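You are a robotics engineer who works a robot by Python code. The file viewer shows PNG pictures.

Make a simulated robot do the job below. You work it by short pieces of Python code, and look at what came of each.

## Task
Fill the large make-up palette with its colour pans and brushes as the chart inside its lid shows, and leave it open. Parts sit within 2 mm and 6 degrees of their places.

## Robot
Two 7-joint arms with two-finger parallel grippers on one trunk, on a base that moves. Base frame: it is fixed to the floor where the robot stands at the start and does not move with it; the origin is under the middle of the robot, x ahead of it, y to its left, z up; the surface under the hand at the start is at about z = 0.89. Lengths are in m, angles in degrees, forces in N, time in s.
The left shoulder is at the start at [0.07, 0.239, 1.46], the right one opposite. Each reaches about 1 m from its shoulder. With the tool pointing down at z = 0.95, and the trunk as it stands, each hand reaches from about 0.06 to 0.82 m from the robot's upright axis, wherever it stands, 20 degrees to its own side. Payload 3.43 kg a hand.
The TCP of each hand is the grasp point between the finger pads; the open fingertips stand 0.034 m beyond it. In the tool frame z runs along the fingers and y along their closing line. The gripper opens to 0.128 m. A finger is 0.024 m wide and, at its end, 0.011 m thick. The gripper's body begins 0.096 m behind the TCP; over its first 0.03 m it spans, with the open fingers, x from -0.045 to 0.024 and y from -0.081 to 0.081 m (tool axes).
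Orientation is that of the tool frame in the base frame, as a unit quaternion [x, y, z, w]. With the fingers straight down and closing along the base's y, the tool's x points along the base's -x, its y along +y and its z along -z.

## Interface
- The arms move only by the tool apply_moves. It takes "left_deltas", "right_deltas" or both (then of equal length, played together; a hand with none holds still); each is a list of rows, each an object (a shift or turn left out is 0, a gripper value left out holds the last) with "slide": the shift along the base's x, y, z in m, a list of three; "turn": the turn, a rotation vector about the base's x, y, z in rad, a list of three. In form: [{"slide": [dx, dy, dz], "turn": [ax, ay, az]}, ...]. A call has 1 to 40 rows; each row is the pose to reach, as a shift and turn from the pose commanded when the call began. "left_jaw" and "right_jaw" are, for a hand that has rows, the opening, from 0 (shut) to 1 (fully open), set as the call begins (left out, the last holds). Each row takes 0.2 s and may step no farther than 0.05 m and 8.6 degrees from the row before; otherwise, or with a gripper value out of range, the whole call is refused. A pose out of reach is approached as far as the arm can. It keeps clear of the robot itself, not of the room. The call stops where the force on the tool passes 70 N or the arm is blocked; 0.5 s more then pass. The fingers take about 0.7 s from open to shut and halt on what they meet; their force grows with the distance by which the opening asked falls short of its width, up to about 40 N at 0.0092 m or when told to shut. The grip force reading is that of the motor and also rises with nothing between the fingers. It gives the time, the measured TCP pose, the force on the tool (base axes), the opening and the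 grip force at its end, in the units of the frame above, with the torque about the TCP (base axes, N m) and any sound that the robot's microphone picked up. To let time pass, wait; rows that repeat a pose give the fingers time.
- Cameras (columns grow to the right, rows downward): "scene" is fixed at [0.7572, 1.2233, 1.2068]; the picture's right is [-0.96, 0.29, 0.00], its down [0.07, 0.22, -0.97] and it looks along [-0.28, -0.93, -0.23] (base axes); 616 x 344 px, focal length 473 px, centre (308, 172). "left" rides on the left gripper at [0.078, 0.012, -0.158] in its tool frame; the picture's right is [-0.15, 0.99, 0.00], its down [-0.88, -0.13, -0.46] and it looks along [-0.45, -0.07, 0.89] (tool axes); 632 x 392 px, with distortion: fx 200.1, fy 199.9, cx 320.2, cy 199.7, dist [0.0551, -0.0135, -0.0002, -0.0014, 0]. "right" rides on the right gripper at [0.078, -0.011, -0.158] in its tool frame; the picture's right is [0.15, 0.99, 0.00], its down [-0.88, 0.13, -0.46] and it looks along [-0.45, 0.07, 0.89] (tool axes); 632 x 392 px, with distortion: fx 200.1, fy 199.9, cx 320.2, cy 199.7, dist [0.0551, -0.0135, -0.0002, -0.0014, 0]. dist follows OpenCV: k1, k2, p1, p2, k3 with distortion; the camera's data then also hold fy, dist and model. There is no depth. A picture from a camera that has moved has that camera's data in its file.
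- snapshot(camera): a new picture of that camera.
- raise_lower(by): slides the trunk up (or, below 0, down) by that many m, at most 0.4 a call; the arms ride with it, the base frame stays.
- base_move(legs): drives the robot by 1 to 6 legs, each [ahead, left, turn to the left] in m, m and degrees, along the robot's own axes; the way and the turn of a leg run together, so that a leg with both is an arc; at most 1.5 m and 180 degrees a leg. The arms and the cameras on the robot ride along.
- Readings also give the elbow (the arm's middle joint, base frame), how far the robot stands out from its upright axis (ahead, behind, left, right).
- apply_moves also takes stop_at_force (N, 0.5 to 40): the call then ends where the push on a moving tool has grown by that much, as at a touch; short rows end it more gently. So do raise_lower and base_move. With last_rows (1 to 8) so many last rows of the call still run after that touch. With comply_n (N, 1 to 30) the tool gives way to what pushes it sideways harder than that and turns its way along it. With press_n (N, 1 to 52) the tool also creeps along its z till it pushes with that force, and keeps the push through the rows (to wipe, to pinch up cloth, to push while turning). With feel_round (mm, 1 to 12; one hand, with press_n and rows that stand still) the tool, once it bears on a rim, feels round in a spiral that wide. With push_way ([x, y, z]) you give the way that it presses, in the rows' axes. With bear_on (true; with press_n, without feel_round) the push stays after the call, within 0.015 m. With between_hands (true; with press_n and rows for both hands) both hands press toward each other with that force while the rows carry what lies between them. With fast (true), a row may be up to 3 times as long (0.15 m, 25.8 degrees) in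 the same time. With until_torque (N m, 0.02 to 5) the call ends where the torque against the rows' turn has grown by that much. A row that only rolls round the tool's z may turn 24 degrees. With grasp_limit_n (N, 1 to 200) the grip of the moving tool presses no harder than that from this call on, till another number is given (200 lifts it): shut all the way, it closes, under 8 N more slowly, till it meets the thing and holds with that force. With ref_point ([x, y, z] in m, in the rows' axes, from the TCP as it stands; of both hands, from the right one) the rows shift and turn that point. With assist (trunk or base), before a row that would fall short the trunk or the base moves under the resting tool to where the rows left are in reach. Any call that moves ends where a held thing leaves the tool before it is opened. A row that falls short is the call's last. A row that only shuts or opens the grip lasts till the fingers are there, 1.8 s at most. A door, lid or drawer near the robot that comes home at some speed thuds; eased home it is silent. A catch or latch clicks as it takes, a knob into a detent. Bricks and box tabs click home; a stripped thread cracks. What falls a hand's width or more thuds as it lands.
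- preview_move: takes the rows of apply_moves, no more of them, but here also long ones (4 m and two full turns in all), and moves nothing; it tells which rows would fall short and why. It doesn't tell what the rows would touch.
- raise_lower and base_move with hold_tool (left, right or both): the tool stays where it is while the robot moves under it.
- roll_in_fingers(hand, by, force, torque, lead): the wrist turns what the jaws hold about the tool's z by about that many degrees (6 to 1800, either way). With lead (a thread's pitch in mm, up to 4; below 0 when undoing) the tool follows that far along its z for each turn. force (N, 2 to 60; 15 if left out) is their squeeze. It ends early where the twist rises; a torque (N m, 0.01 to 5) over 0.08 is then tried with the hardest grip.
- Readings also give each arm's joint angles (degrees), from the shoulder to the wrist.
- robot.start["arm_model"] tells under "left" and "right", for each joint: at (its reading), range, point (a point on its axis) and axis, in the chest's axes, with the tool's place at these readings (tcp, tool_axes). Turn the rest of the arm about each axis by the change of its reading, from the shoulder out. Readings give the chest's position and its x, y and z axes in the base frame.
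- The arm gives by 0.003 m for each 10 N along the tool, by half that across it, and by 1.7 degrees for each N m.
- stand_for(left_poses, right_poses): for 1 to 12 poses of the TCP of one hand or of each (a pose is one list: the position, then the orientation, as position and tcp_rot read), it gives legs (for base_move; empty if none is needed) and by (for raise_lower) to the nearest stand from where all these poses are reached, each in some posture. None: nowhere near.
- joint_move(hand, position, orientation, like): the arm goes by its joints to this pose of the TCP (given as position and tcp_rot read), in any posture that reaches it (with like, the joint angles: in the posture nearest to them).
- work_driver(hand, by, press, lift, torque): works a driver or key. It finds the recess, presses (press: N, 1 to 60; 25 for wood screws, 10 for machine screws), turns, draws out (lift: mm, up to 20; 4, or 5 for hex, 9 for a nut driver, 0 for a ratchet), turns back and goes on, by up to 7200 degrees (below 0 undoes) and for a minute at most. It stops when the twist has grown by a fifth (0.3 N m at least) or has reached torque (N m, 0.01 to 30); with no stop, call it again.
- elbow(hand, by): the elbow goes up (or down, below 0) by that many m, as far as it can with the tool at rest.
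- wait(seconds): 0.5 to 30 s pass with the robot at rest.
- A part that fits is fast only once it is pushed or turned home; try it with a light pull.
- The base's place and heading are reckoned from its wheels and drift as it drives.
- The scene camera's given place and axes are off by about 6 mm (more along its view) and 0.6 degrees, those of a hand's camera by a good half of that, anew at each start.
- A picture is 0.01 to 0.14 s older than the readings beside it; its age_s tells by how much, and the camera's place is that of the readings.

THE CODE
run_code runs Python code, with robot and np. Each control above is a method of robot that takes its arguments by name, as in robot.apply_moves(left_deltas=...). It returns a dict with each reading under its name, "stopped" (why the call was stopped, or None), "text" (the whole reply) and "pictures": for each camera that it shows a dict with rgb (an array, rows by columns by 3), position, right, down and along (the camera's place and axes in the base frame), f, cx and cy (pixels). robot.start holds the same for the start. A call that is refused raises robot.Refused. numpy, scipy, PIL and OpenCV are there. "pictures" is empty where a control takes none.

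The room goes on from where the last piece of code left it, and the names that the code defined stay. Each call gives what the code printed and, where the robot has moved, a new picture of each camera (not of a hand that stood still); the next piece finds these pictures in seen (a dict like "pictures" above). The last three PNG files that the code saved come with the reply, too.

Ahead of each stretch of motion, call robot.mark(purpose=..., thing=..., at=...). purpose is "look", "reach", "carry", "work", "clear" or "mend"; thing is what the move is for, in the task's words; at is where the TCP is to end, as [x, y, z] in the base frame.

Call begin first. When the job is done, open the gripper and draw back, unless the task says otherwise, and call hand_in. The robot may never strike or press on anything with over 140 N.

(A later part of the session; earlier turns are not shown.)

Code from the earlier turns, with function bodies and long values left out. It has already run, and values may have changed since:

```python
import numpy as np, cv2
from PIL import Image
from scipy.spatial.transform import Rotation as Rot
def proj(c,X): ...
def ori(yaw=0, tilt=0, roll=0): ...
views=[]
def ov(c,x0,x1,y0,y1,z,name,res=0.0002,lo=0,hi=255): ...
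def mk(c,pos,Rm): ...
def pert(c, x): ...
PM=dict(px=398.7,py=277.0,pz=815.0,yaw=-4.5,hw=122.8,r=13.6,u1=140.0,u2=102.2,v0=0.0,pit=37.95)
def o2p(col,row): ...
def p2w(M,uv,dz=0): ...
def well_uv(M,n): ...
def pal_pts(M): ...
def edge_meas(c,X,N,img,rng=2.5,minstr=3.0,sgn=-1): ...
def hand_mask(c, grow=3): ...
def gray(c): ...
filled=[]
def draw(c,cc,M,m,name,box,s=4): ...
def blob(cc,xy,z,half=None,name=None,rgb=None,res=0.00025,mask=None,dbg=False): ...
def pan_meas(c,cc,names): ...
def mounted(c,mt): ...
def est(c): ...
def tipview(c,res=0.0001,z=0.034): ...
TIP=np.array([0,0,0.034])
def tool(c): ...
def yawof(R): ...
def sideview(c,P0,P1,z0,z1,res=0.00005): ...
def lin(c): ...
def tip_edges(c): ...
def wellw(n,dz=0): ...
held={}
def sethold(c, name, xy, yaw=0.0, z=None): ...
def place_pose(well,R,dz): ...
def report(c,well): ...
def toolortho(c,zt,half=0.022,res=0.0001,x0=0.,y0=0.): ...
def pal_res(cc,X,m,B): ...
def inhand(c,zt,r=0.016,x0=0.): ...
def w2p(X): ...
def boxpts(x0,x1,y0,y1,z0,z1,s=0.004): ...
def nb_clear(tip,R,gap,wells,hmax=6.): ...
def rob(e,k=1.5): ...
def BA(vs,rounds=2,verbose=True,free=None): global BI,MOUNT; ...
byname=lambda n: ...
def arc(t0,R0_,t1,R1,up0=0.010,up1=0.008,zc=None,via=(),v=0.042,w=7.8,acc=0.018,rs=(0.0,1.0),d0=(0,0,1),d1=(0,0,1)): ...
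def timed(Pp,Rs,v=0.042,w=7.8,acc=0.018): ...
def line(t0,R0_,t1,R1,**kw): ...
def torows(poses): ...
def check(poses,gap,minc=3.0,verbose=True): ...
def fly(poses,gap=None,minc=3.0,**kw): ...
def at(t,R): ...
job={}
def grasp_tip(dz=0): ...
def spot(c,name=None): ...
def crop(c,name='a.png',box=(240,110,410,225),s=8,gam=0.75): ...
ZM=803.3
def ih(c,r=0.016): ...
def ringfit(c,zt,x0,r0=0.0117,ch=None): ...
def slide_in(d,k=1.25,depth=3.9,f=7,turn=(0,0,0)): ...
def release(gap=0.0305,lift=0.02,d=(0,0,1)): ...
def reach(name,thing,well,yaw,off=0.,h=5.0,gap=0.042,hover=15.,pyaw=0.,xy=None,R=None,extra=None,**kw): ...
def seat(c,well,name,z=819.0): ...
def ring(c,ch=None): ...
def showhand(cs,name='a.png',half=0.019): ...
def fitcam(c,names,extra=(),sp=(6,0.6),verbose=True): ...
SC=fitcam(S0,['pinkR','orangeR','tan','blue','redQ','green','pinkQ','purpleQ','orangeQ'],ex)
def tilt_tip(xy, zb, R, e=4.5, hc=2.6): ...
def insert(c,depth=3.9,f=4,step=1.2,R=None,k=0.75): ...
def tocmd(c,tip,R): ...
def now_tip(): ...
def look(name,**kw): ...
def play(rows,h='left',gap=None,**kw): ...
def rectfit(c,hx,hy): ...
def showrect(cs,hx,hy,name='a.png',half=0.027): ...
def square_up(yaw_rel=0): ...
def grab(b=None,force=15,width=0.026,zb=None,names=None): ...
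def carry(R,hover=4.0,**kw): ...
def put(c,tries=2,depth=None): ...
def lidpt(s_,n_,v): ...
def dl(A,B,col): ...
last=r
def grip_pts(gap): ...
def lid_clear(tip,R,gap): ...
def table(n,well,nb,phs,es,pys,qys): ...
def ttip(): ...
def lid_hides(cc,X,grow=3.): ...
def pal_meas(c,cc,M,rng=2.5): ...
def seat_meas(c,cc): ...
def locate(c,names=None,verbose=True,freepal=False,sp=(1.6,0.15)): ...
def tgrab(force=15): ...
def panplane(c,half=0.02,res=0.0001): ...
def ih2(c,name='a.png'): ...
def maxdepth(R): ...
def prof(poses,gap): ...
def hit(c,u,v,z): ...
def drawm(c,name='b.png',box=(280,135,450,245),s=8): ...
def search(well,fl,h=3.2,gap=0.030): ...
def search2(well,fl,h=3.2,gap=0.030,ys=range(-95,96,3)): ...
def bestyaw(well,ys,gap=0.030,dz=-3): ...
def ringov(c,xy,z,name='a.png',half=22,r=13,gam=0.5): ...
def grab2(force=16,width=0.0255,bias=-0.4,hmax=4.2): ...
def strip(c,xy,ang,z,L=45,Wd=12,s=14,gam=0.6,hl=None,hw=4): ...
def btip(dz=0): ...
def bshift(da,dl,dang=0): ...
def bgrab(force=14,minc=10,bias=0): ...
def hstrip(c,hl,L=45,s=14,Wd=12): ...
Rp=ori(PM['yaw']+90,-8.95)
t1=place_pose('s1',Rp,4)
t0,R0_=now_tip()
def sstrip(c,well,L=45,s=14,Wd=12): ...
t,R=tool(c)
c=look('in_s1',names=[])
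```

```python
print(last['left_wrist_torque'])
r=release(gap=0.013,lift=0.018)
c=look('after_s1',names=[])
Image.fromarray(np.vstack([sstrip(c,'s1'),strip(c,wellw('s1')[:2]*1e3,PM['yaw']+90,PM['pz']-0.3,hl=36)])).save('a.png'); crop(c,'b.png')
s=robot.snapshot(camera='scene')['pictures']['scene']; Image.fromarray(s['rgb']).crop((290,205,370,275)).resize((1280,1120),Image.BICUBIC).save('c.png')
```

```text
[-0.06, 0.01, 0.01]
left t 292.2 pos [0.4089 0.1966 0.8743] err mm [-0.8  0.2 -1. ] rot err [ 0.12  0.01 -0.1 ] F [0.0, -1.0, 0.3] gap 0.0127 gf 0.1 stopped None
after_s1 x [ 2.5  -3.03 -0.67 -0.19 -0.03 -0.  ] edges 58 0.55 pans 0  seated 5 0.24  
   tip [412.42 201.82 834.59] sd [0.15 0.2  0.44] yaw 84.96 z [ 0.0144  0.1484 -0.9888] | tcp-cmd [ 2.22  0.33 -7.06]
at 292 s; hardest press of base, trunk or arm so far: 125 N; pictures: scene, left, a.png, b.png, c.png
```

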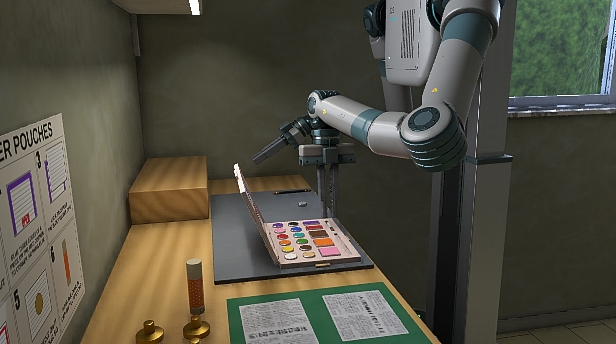

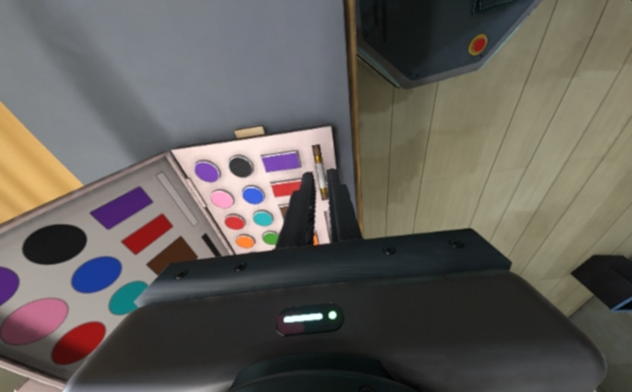

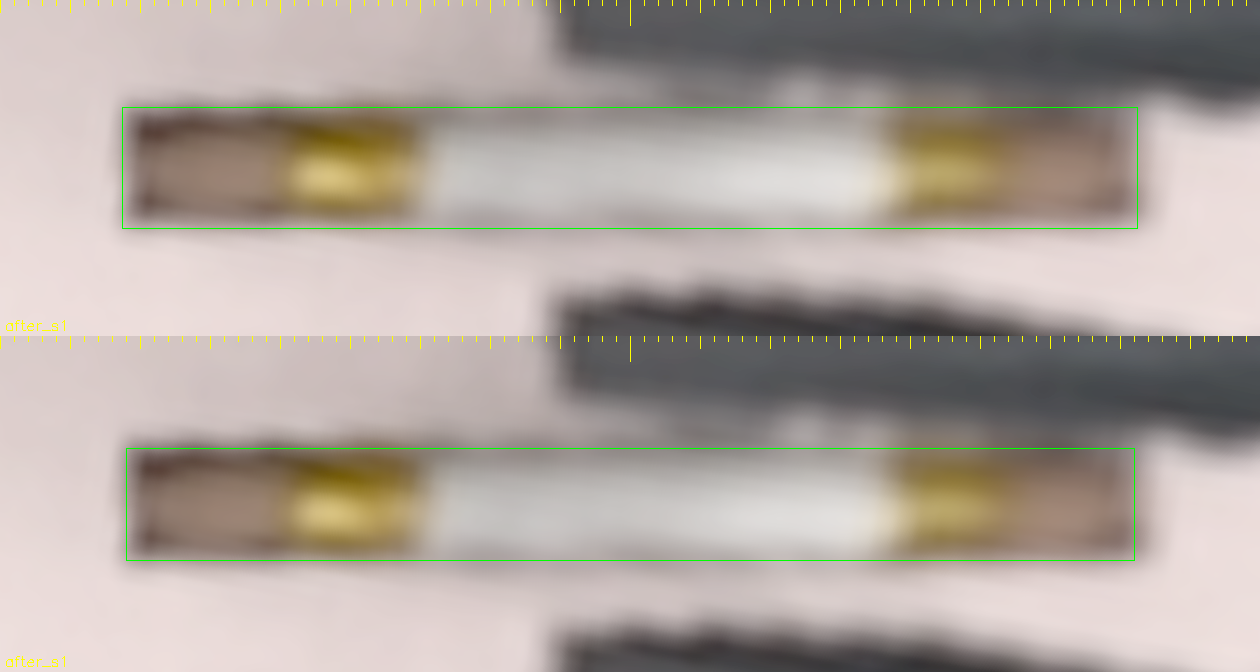

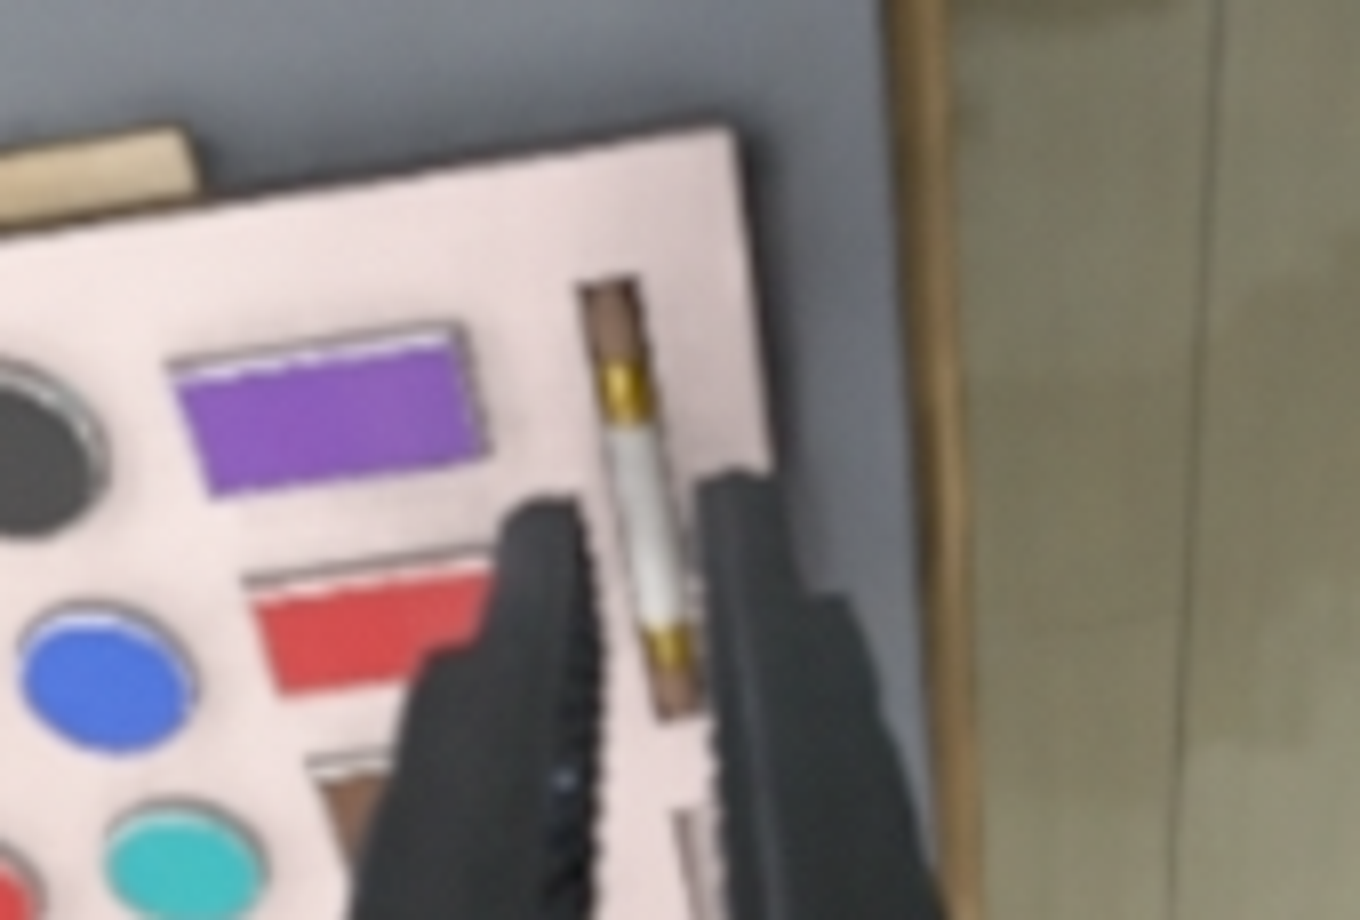

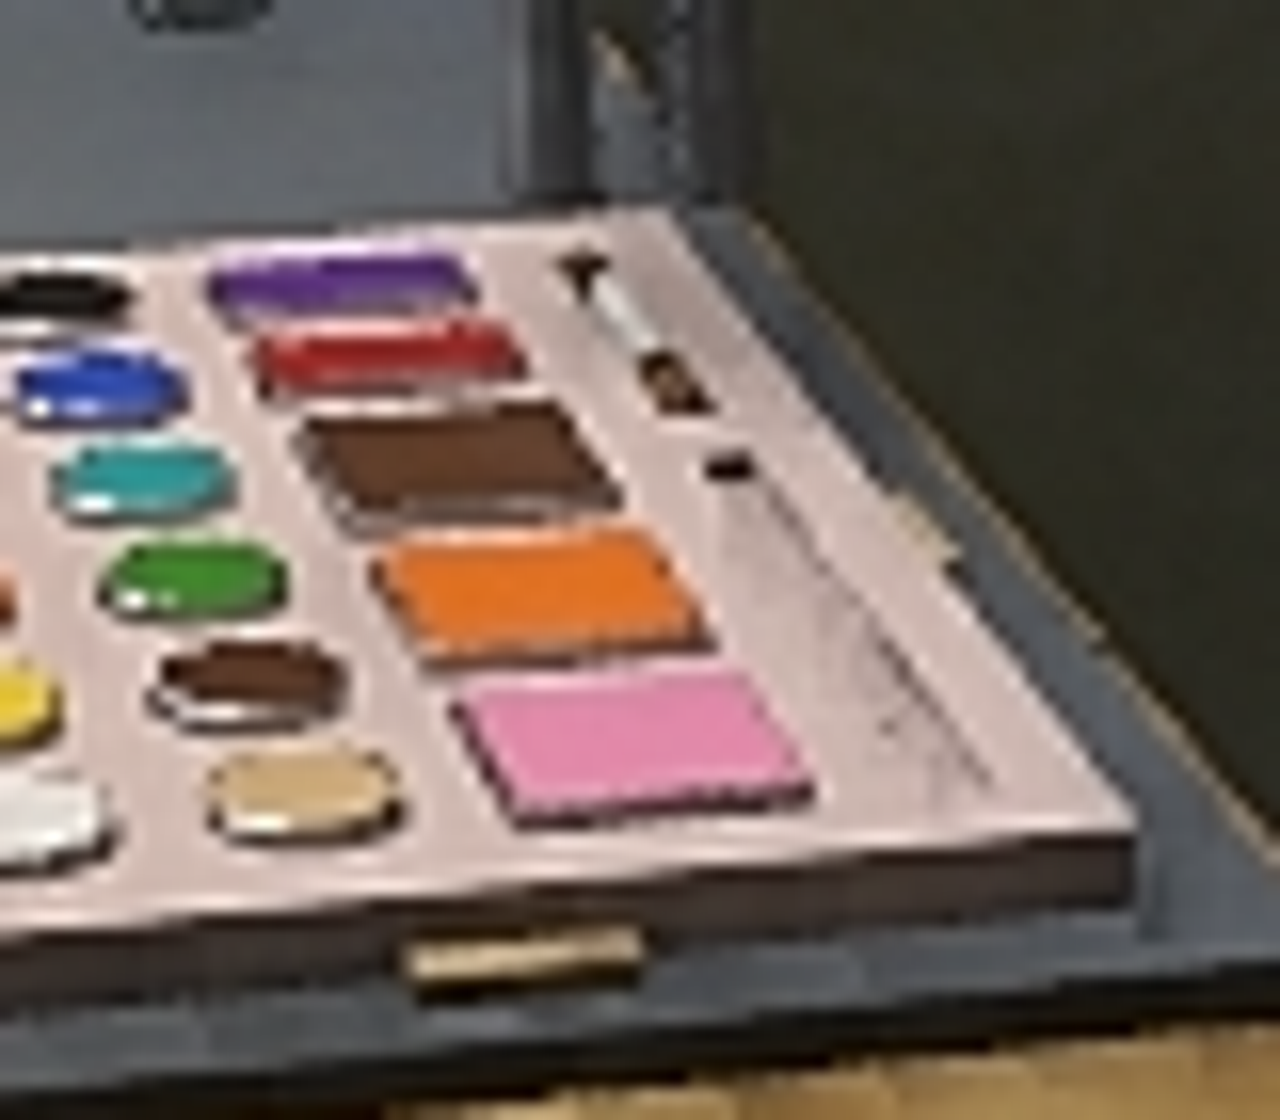

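```python
from scipy.spatial import cKDTree
Rr=Rot.from_quat(last['right_tcp_rot']); tr=np.array(last['right_position'])+Rr.apply(TIP)+[0.0025,0,-0.0075]; print(np.round(Rr.as_matrix(),2))
GR=tr+Rr.apply(grip_pts(0.007)*[1,-1,1]); kd=cKDTree(GR)
LB=np.array([418.,-140.5]); LA=-0.7; ul=np.array([np.cos(np.radians(LA)),np.sin(np.radians(LA)),0])
def hand_clear(t,R,gap=0.018): return kd.query(t+R.apply(grip_pts(gap)))[0].min()*1e3
t0,R0_=now_tip()
for tilt in(0,5,9):
    for off in(0,10,20):
        R=ori(LA,tilt); t=np.r_[LB,ZM+2.5]*1e-3+ul*off*1e-3
        pv=robot.preview_move(left_deltas=torows([(t+[0,0.05,0.03],R),(t,R)]))['text']
        print(tilt,off,round(min(hand_clear(t+[0,0,dz],R) for dz in(0,0.012,0.025)),1),pv[:150])
```

```text
[[-0.55 -0.01  0.84]
 [-0.1   0.99 -0.06]
 [-0.83 -0.11 -0.55]]
0 0 0.2 every row is in reach
0 10 0.7 every row is in reach
0 20 1.2 every row is in reach
5 0 0.5 every row is in reach
5 10 1.9 every row is in reach
5 20 11.8 every row is in reach
9 0 1.0 every row is in reach
9 10 11.0 every row is in reach
9 20 20.9 every row is in reach
at 292 s; hardest press of base, trunk or arm so far: 125 N; pictures: scene
```

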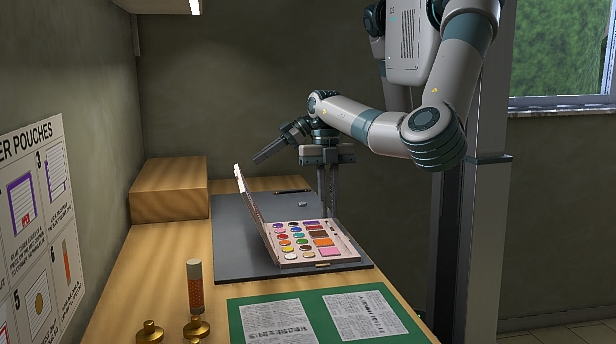

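```python
for tilt in(9,11,13):
    row=[]
    for off in(15,20,25,30):
        R=ori(LA,tilt); t=np.r_[LB,ZM+3.5]*1e-3+ul*off*1e-3
        row.append(round(min(hand_clear(t+[0,0,dz],R) for dz in(0,0.012,0.025)),1))
    print(tilt,row)
R=ori(LA,11); t=np.r_[LB,ZM+3.5]*1e-3+ul*0.025; G=t+R.apply(grip_pts(0.018)); d,i=kd.query(G); k=d.argmin(); print(G[k],GR[i[k]],Rr.inv().apply(GR[i[k]]-tr),R.inv().apply(G[k]-t))
sr=robot.snapshot(camera='right')['pictures']['right']; Image.fromarray(sr['rgb']).resize((1264,784)).save('a.png')
s=robot.snapshot(camera='scene')['pictures']['scene']; im=np.array(Image.fromarray(s['rgb']).crop((230,90,350,210)).resize((1080,1080),Image.BICUBIC))
for p in proj(SC,GR[::7]): cv2.circle(im,(int((p[0]-230+.5)*9),int((p[1]-90+.5)*9)),1,(0,255,0),-1)
Image.fromarray(im).save('b.png')
```

```text
9 [np.float64(16.0), np.float64(21.0), np.float64(26.0), np.float64(31.0)]
11 [np.float64(20.6), np.float64(25.6), np.float64(30.6), np.float64(35.5)]
13 [np.float64(25.1), np.float64(30.1), np.float64(35.1), np.float64(40.1)]
[ 0.4463 -0.2099  0.9537] [ 0.4127 -0.2097  0.9617] [-0.024  0.069 -0.129] [ 0.024 -0.069 -0.145]
at 292 s; hardest press of base, trunk or arm so far: 125 N; pictures: a.png, b.png
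```

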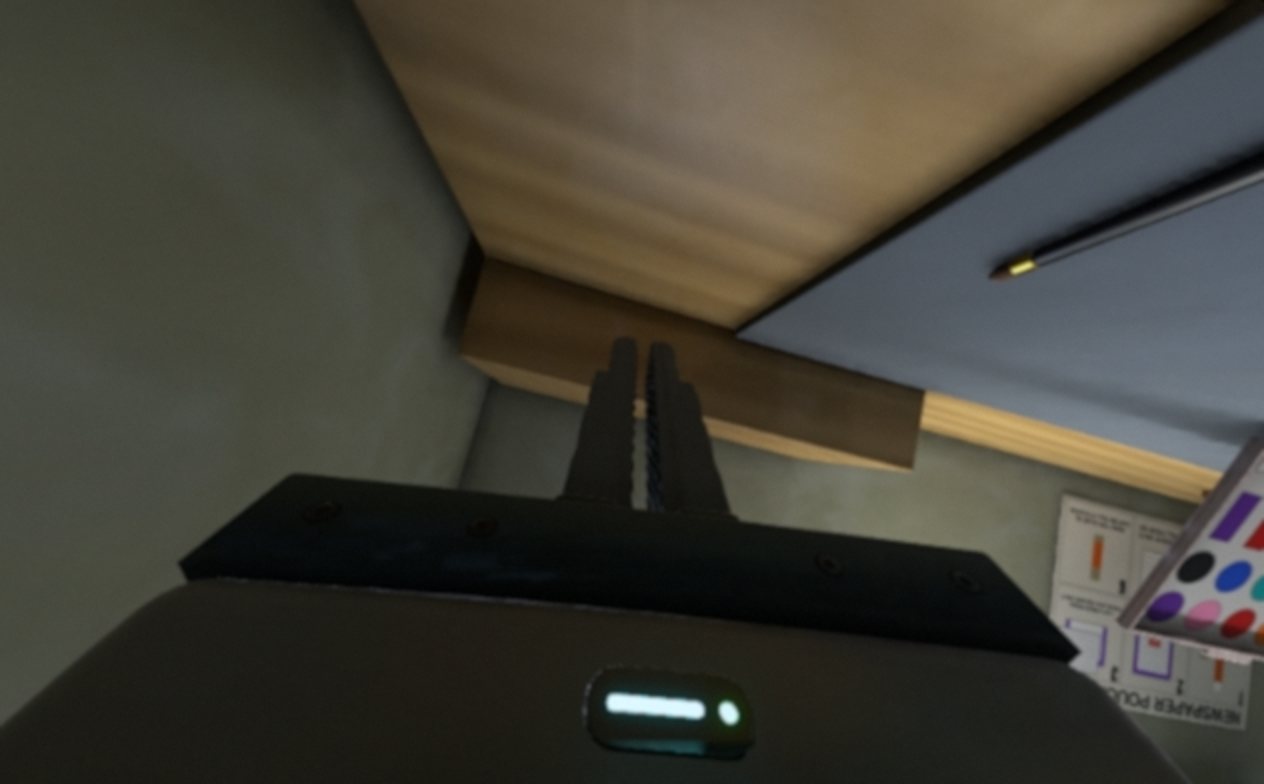

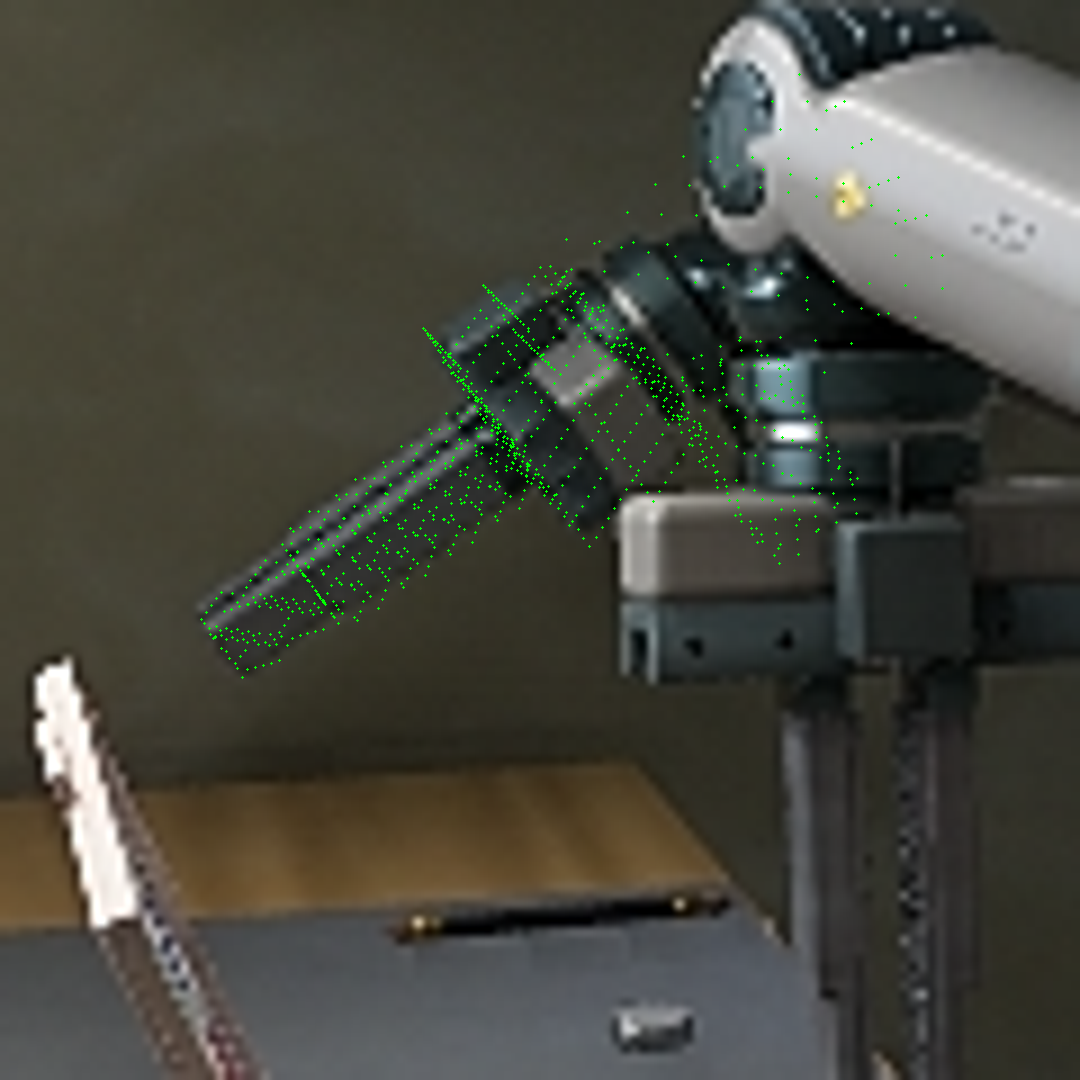

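```python
job.clear(); job.update(name='long',thing='long black brush',well='s0',xy=LB.copy(),ang=LA,R=ori(LA,10),off=-22.0,hc=1.7,pyaw=LA)
t0,R0_=now_tip(); t1=btip(12)
P_=arc(t0,R0_,t1,job['R'],up0=0,up1=0.004,via=[(0.414,0.19,0.84),(0.432,0.03,0.843),(0.442,-0.10,0.841),(t1[0]+0.001,t1[1]+0.002,0.835)],rs=(0,0.85))
hc_=[round(hand_clear(t,R)) for t,R in P_]; print(hc_); assert min(hc_)>20
robot.mark(purpose='reach',thing=job['thing'],at=at(btip(),job['R']))
fly(P_,gap=0.018,minc=12)
c=look('over_long',names=[]); cg=c
Image.fromarray(strip(c,job['xy'],job['ang'],807.3,L=70,s=10,hl=62)).save('a.png')
```

```text
[274, 253, 231, 213, 199, 188, 179, 171, 148, 125, 100, 72, 38, 26, 27]
rows 15 lid min 116.4 at 3 end 239.8 | every row is in reach | q end [ 55.  -2. -85.  85.  64. -93.  84.] elbow z min 1.072 y 0.19 0.47
left t 295.8 pos [ 0.4429 -0.1409  0.8587] err mm [-0.8  0.3 -0.9] rot err [ 0.3  -0.44  0.23] F [0.3, 0.3, 0.8] gap 0.018 gf 0.2 stopped None
over_long x [ 0.06  0.74  0.31  0.07  0.06 -0.05] edges 30 0.33 pans 0  seated 0   
   tip [ 438.86 -139.87  816.64] sd [1.64 1.04 0.8 ] yaw -0.63 z [-0.1681  0.0121 -0.9857] | tcp-cmd [ 0.9   0.89 -9.47]
at 296 s; hardest press of base, trunk or arm so far: 125 N; pictures: scene, left, a.png
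```

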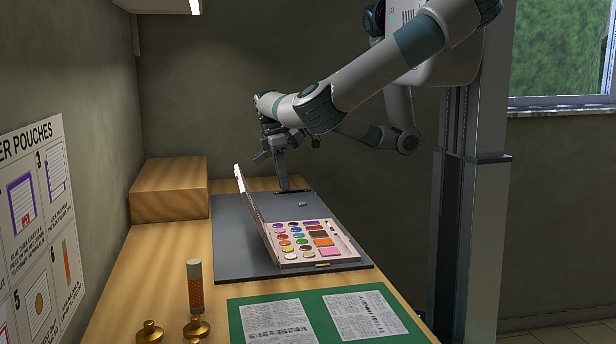

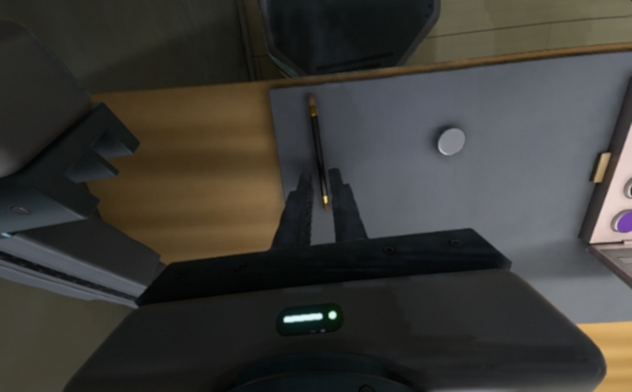

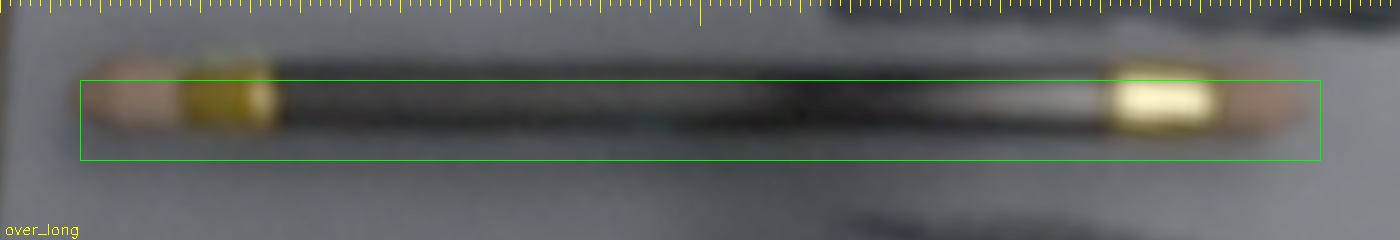

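```python
bshift(-0.4,2.3,-0.2); job['R']=ori(job['ang'],10)
g=bgrab(bias=-0.2)
Image.fromarray(hstrip(g,62,L=70,s=10)).save('a.png'); print((held['R']).as_euler('zyx',degrees=True))
```

```text
rows 2 lid min 236.2 at 1 end 236.2 | every row is in reach | q end [ 56.  -2. -87.  84.  65. -91.  84.] elbow z min 1.103 y 0.19 0.19
left t 296.8 pos [ 0.4435 -0.1398  0.8489] err mm [-1.1 -0.3 -0.9] rot err [ 0.06 -0.26  0.36] F [-0.1, -0.6, 0.4] gap 0.018 gf 0.0 stopped None
left t 297.7 pos [ 0.4438 -0.1399  0.8488] err mm [-0.8 -0.4 -1. ] rot err [ 0.17 -0.15  0.23] F [0.1, -0.2, 0.0] gap 0.0069 gf 29.6 stopped None
grip_long x [-0.01 -0.07 -0.03 -0.    0.07 -0.05] edges 18 0.37 pans 0  seated 0   
   tip [ 438.63 -140.28  808.88] sd [1.65 1.06 0.8 ] yaw -0.57 z [-0.1727  0.0028 -0.985 ] | tcp-cmd [-0.13 -0.85 -7.47]
held [19.74  1.87  9.13]
low corner over mat 3.49
[ 179.6577    9.9475 -179.9365]
at 298 s; hardest press of base, trunk or arm so far: 125 N; pictures: scene, left, a.png
```

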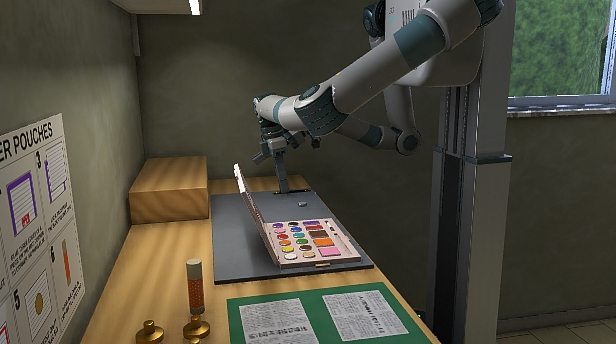

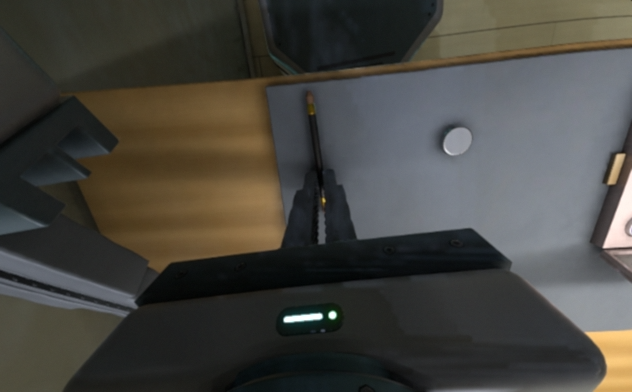

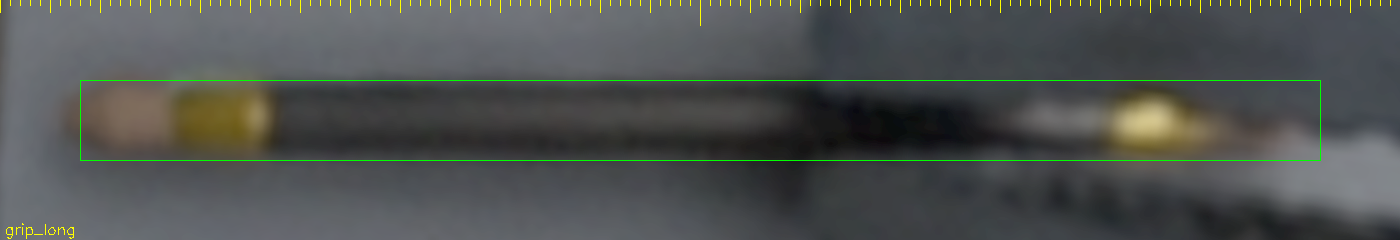

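```python
V={v['name']:v for v in views}
def lumblob(c,xy,z=812.3,half=20):
    xy=np.array(xy,float)
    for it in range(3):
        xs=np.arange(-half,half,0.1); X,Y=np.meshgrid(xs,xs,indexing='ij')
        uv=proj(est(c),np.c_[X.ravel()+xy[0],Y.ravel()+xy[1],np.full(X.size,z)]*1e-3).astype(np.float32)
        im=cv2.remap(c['rgb'].mean(2).astype(np.float32),uv[:,0].reshape(X.shape),uv[:,1].reshape(X.shape),cv2.INTER_CUBIC); rr=np.hypot(X,Y)
        hi=np.median(im[rr<7]); lo=np.median(im[(rr>16)&(rr<19)]); w=np.clip(((im-lo)/(hi-lo)-0.4)/0.2,0,1)*(rr<17)
        d=np.array([(w*X).sum(),(w*Y).sum()])/w.sum(); xy=xy+d
    return xy,np.sqrt(w.sum()*0.01/np.pi)
for n in('over_green','grip_green','after_b4','hover_b5','after_b5','over_long','grip_long'):
    xy,rr=lumblob(V[n],(423,-5)); print(n,np.round(xy,2),round(rr,2),'cam',np.round(est(V[n])['position']*1e3,1))
Image.fromarray(np.vstack([strip(V[n],job['xy'],job['ang'],807.3,L=70,s=10,hl=62) for n in('over_green','over_teal','over_long','grip_long')])).save('a.png')
Image.fromarray(np.vstack([strip(V[n],p2w(PM,np.array([100.,-122.]),0)[0,:2]*1e3,PM['yaw'],PM['pz'],L=70,s=10,hl=65,hw=0.01,Wd=14) for n in('after_s1','over_long','grip_long')])).save('b.png')
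```

```text
over_green [423.6   -6.02] 12.77 cam [ 382.   -18.4 1018.2]
grip_green [422.68  -6.85] 12.69 cam [ 380.2  -18.7 1006.2]
after_b4 [422.91  -4.38] 13.38 cam [ 451.9  273.8 1032.8]
hover_b5 [422.99  -3.69] 12.25 cam [ 450.6  233.9 1021.4]
after_b5 [423.08  -3.74] 12.36 cam [ 448.6  234.2 1032.9]
over_long [422.47  -5.52] 12.51 cam [ 395.6 -129.9 1026.6]
grip_long [421.66  -5.69] 12.53 cam [ 396.3 -128.4 1019. ]
at 298 s; hardest press of base, trunk or arm so far: 125 N; pictures: a.png, b.png
```

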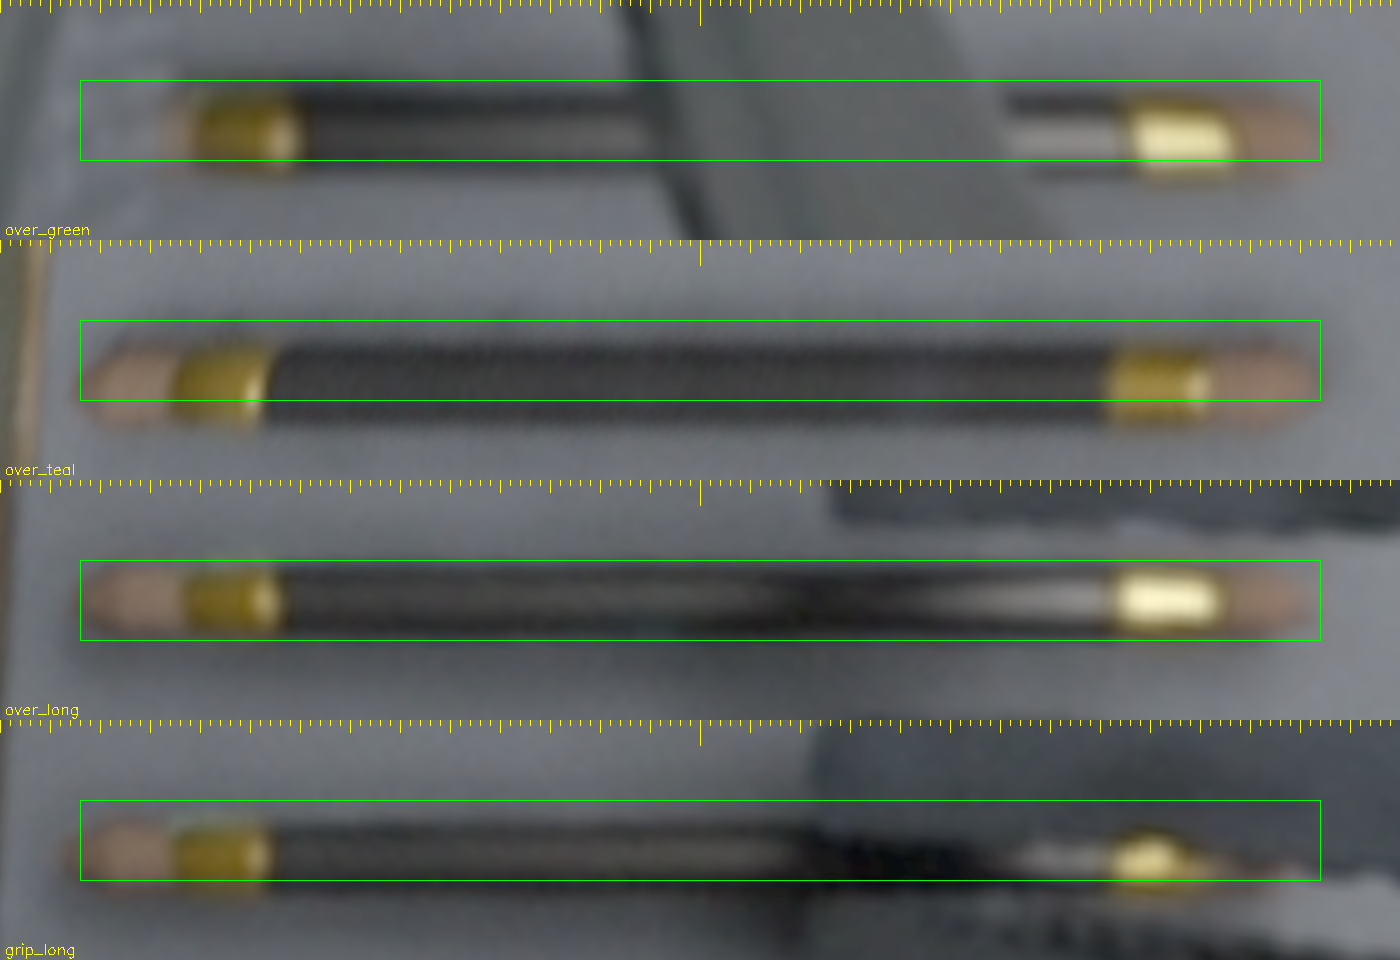

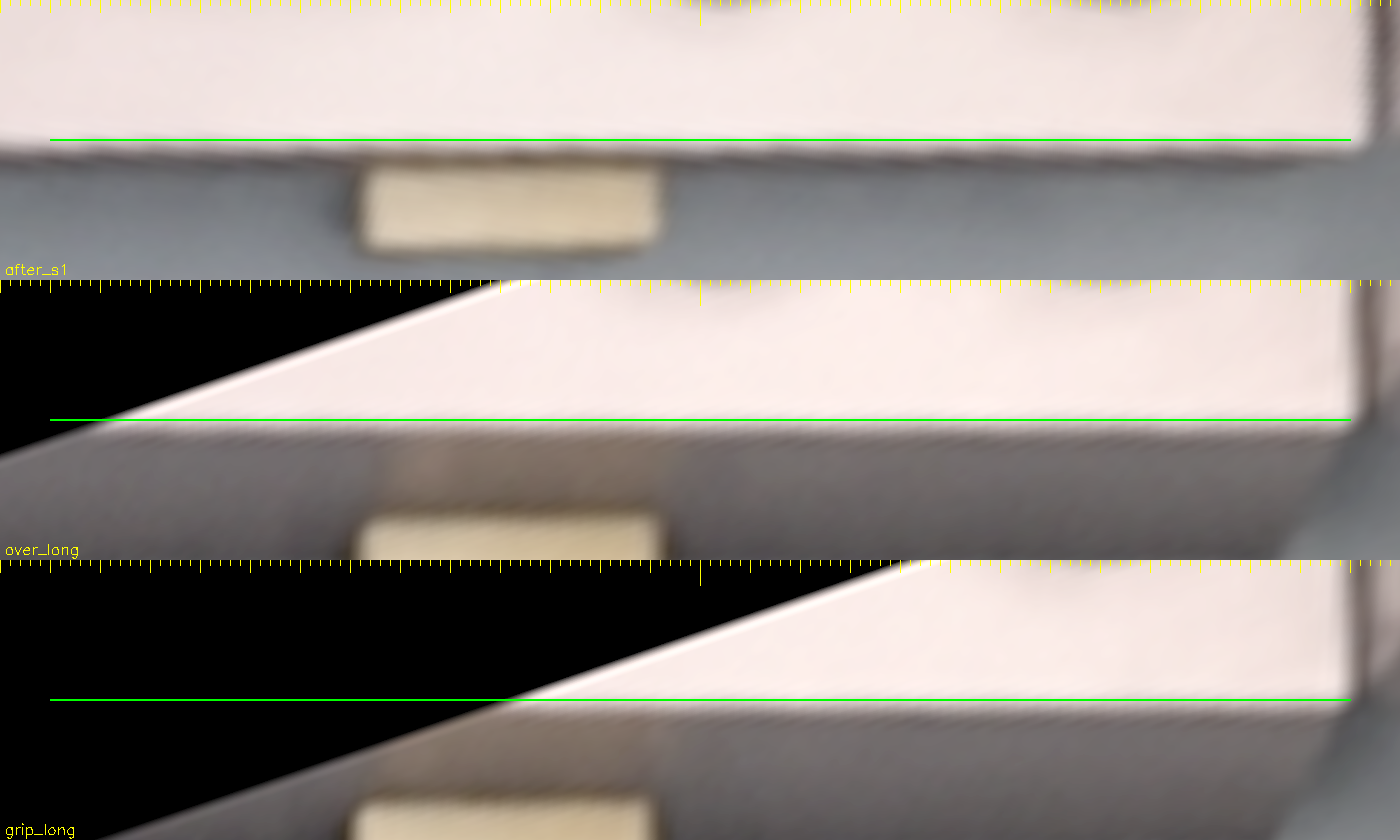

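```python
held['o'][2]-=0.0003
Rp=Rot.from_euler('z',PM['yaw']+90,degrees=True)*held['R'].inv(); print(yawof(Rp),Rp.apply([0,0,1]))
robot.mark(purpose='carry',thing=job['thing'],at=at(place_pose('s0',Rp,-2),Rp))
r=play([{'slide':[0,0,0.003]},{'slide':[0.0005,0.0005,0.007]}])
c=look('lift_long',names=[])
Image.fromarray(np.vstack([hstrip(g,62,L=70,s=10),hstrip(c,62,L=70,s=10)])).save('a.png')
a_=[np.array(Image.fromarray((255*(v['rgb']/255.)**0.6).astype(np.uint8)).crop((290,80,350,220)).resize((480,1120),Image.BICUBIC)) for v in(g,c)]; Image.fromarray(np.hstack(a_)).save('b.png')
```

```text
85.54080841314834 [-0.0145 -0.1721 -0.985 ]
left t 298.5 pos [ 0.4453 -0.139   0.8569] err mm [0.2 0.  0.1] rot err [ 0.17 -0.15  0.23] F [0.4, -1.4, 0.6] gap 0.0069 gf 29.0 stopped None
lift_long x [ 0.06  0.66  0.28  0.06  0.05 -0.04] edges 26 0.36 pans 0  seated 0   
   tip [ 440.75 -139.69  815.41] sd [1.64 1.04 0.8 ] yaw -0.63 z [-0.1719  0.0048 -0.9851] | tcp-cmd [ 1.47 -0.83 -7.94]
at 299 s; hardest press of base, trunk or arm so far: 125 N; pictures: scene, left, a.png, b.png
```

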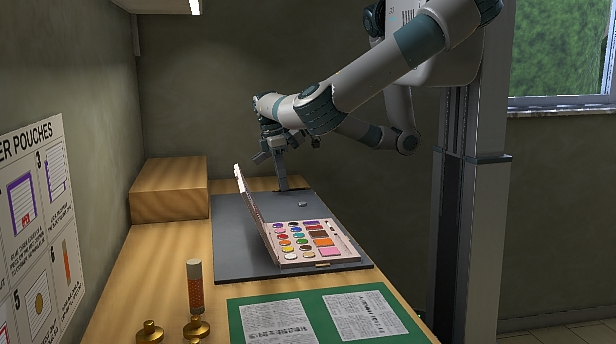

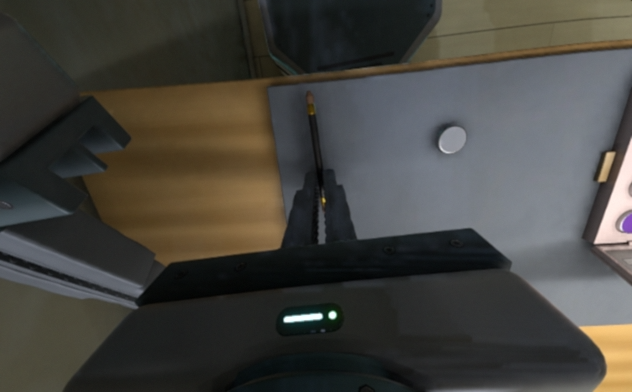

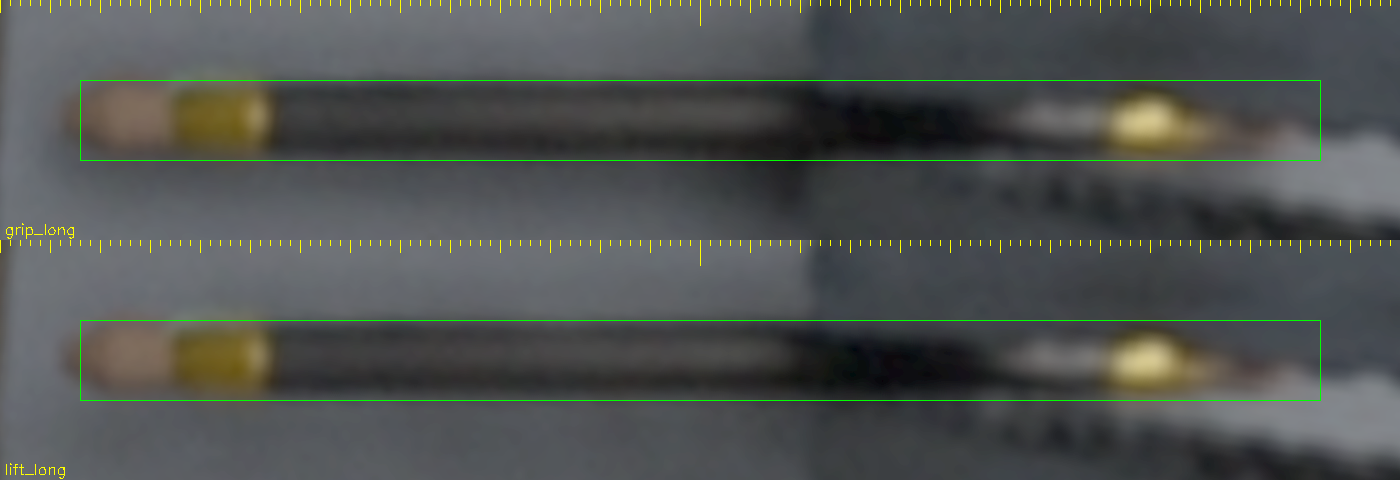

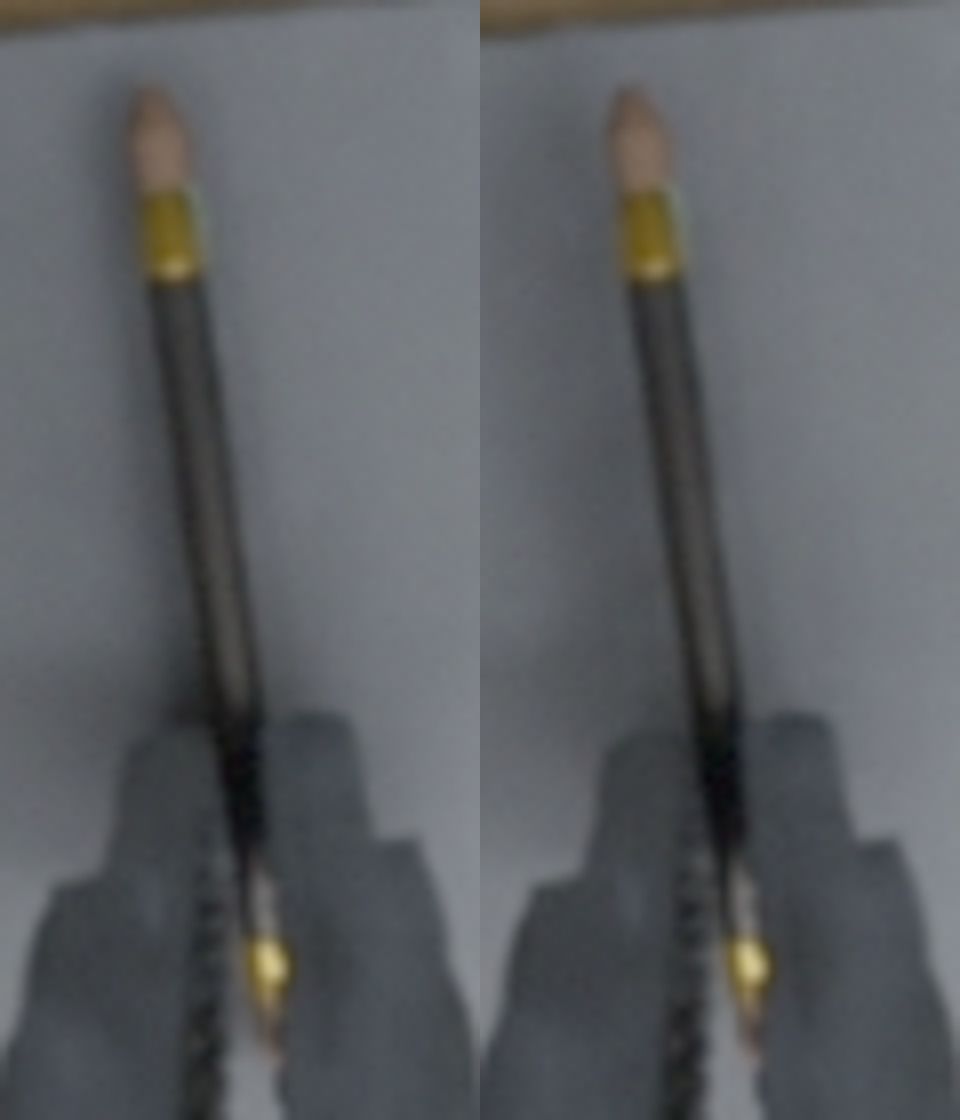

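```python
held['o']+=held['R'].apply([-0.0009,0.0001,0]); held['R']=held['R']*Rot.from_euler('z',-0.12,degrees=True)
Rp=Rot.from_euler('z',PM['yaw']+90,degrees=True)*held['R'].inv(); t1=place_pose('s0',Rp,4); t0,R0_=now_tip()
kw=dict(up0=0.002,up1=0.006,via=[(t0[0]+0.002,t0[1]+0.008,0.834),(0.438,0.0,0.842),(0.426,0.25,0.843),(t1[0],t1[1]-0.003,0.84)],rs=(0.08,0.92))
P_=arc(t0,R0_,t1,Rp,**kw); hc_=[round(hand_clear(t,R,0.008)) for t,R in P_]; print(hc_, nb_clear(place_pose('s0',Rp,-2),Rp,0.013,[f for f in filled if f[0]!='s'])); assert min(hc_)>20
c=carry(Rp,hover=4.0,minc=10,**kw)
print(last['left_finger_gap'])
Image.fromarray(np.vstack([hstrip(c,62,L=70,s=10),sstrip(c,'s0',L=70,s=10)])).save('a.png'); crop(c,'b.png',box=(240,70,410,225),s=7)
```

```text
[28, 42, 79, 121, 160, 196, 232, 262, 287, 314, 344, 380, 421, 461, 488, 489] 2.5244389650621955
rows 16 lid min 97.9 at 9 end 124.6 | every row is in reach | q end [ 35.  66. -64. 118.  68. -71. 133.] elbow z min 1.101 y 0.2 0.62
left t 303.1 pos [0.4234 0.3507 0.8661] err mm [-0.5  0.1  0.6] rot err [0.14 0.24 0.17] F [0.4, -0.5, -0.6] gap 0.0068 gf 29.1 stopped None
hover_s0 x [ 3.04  0.33  0.22 -0.1  -0.01  0.09] edges 82 1.18 pans 0  seated 8 0.27  
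   tip [424.91 343.77 825.57] sd [0.11 0.14 0.32] yaw 85.62 z [-0.0213 -0.1736 -0.9846] | tcp-cmd [ 1.77 -0.96 -6.45]
  part - well mm [ 0.01 -0.18  5.54] up [0.0072 0.0014 1.    ] yaw-pal 89.96
0.0068
at 303 s; hardest press of base, trunk or arm so far: 125 N; pictures: scene, left, a.png, b.png
```

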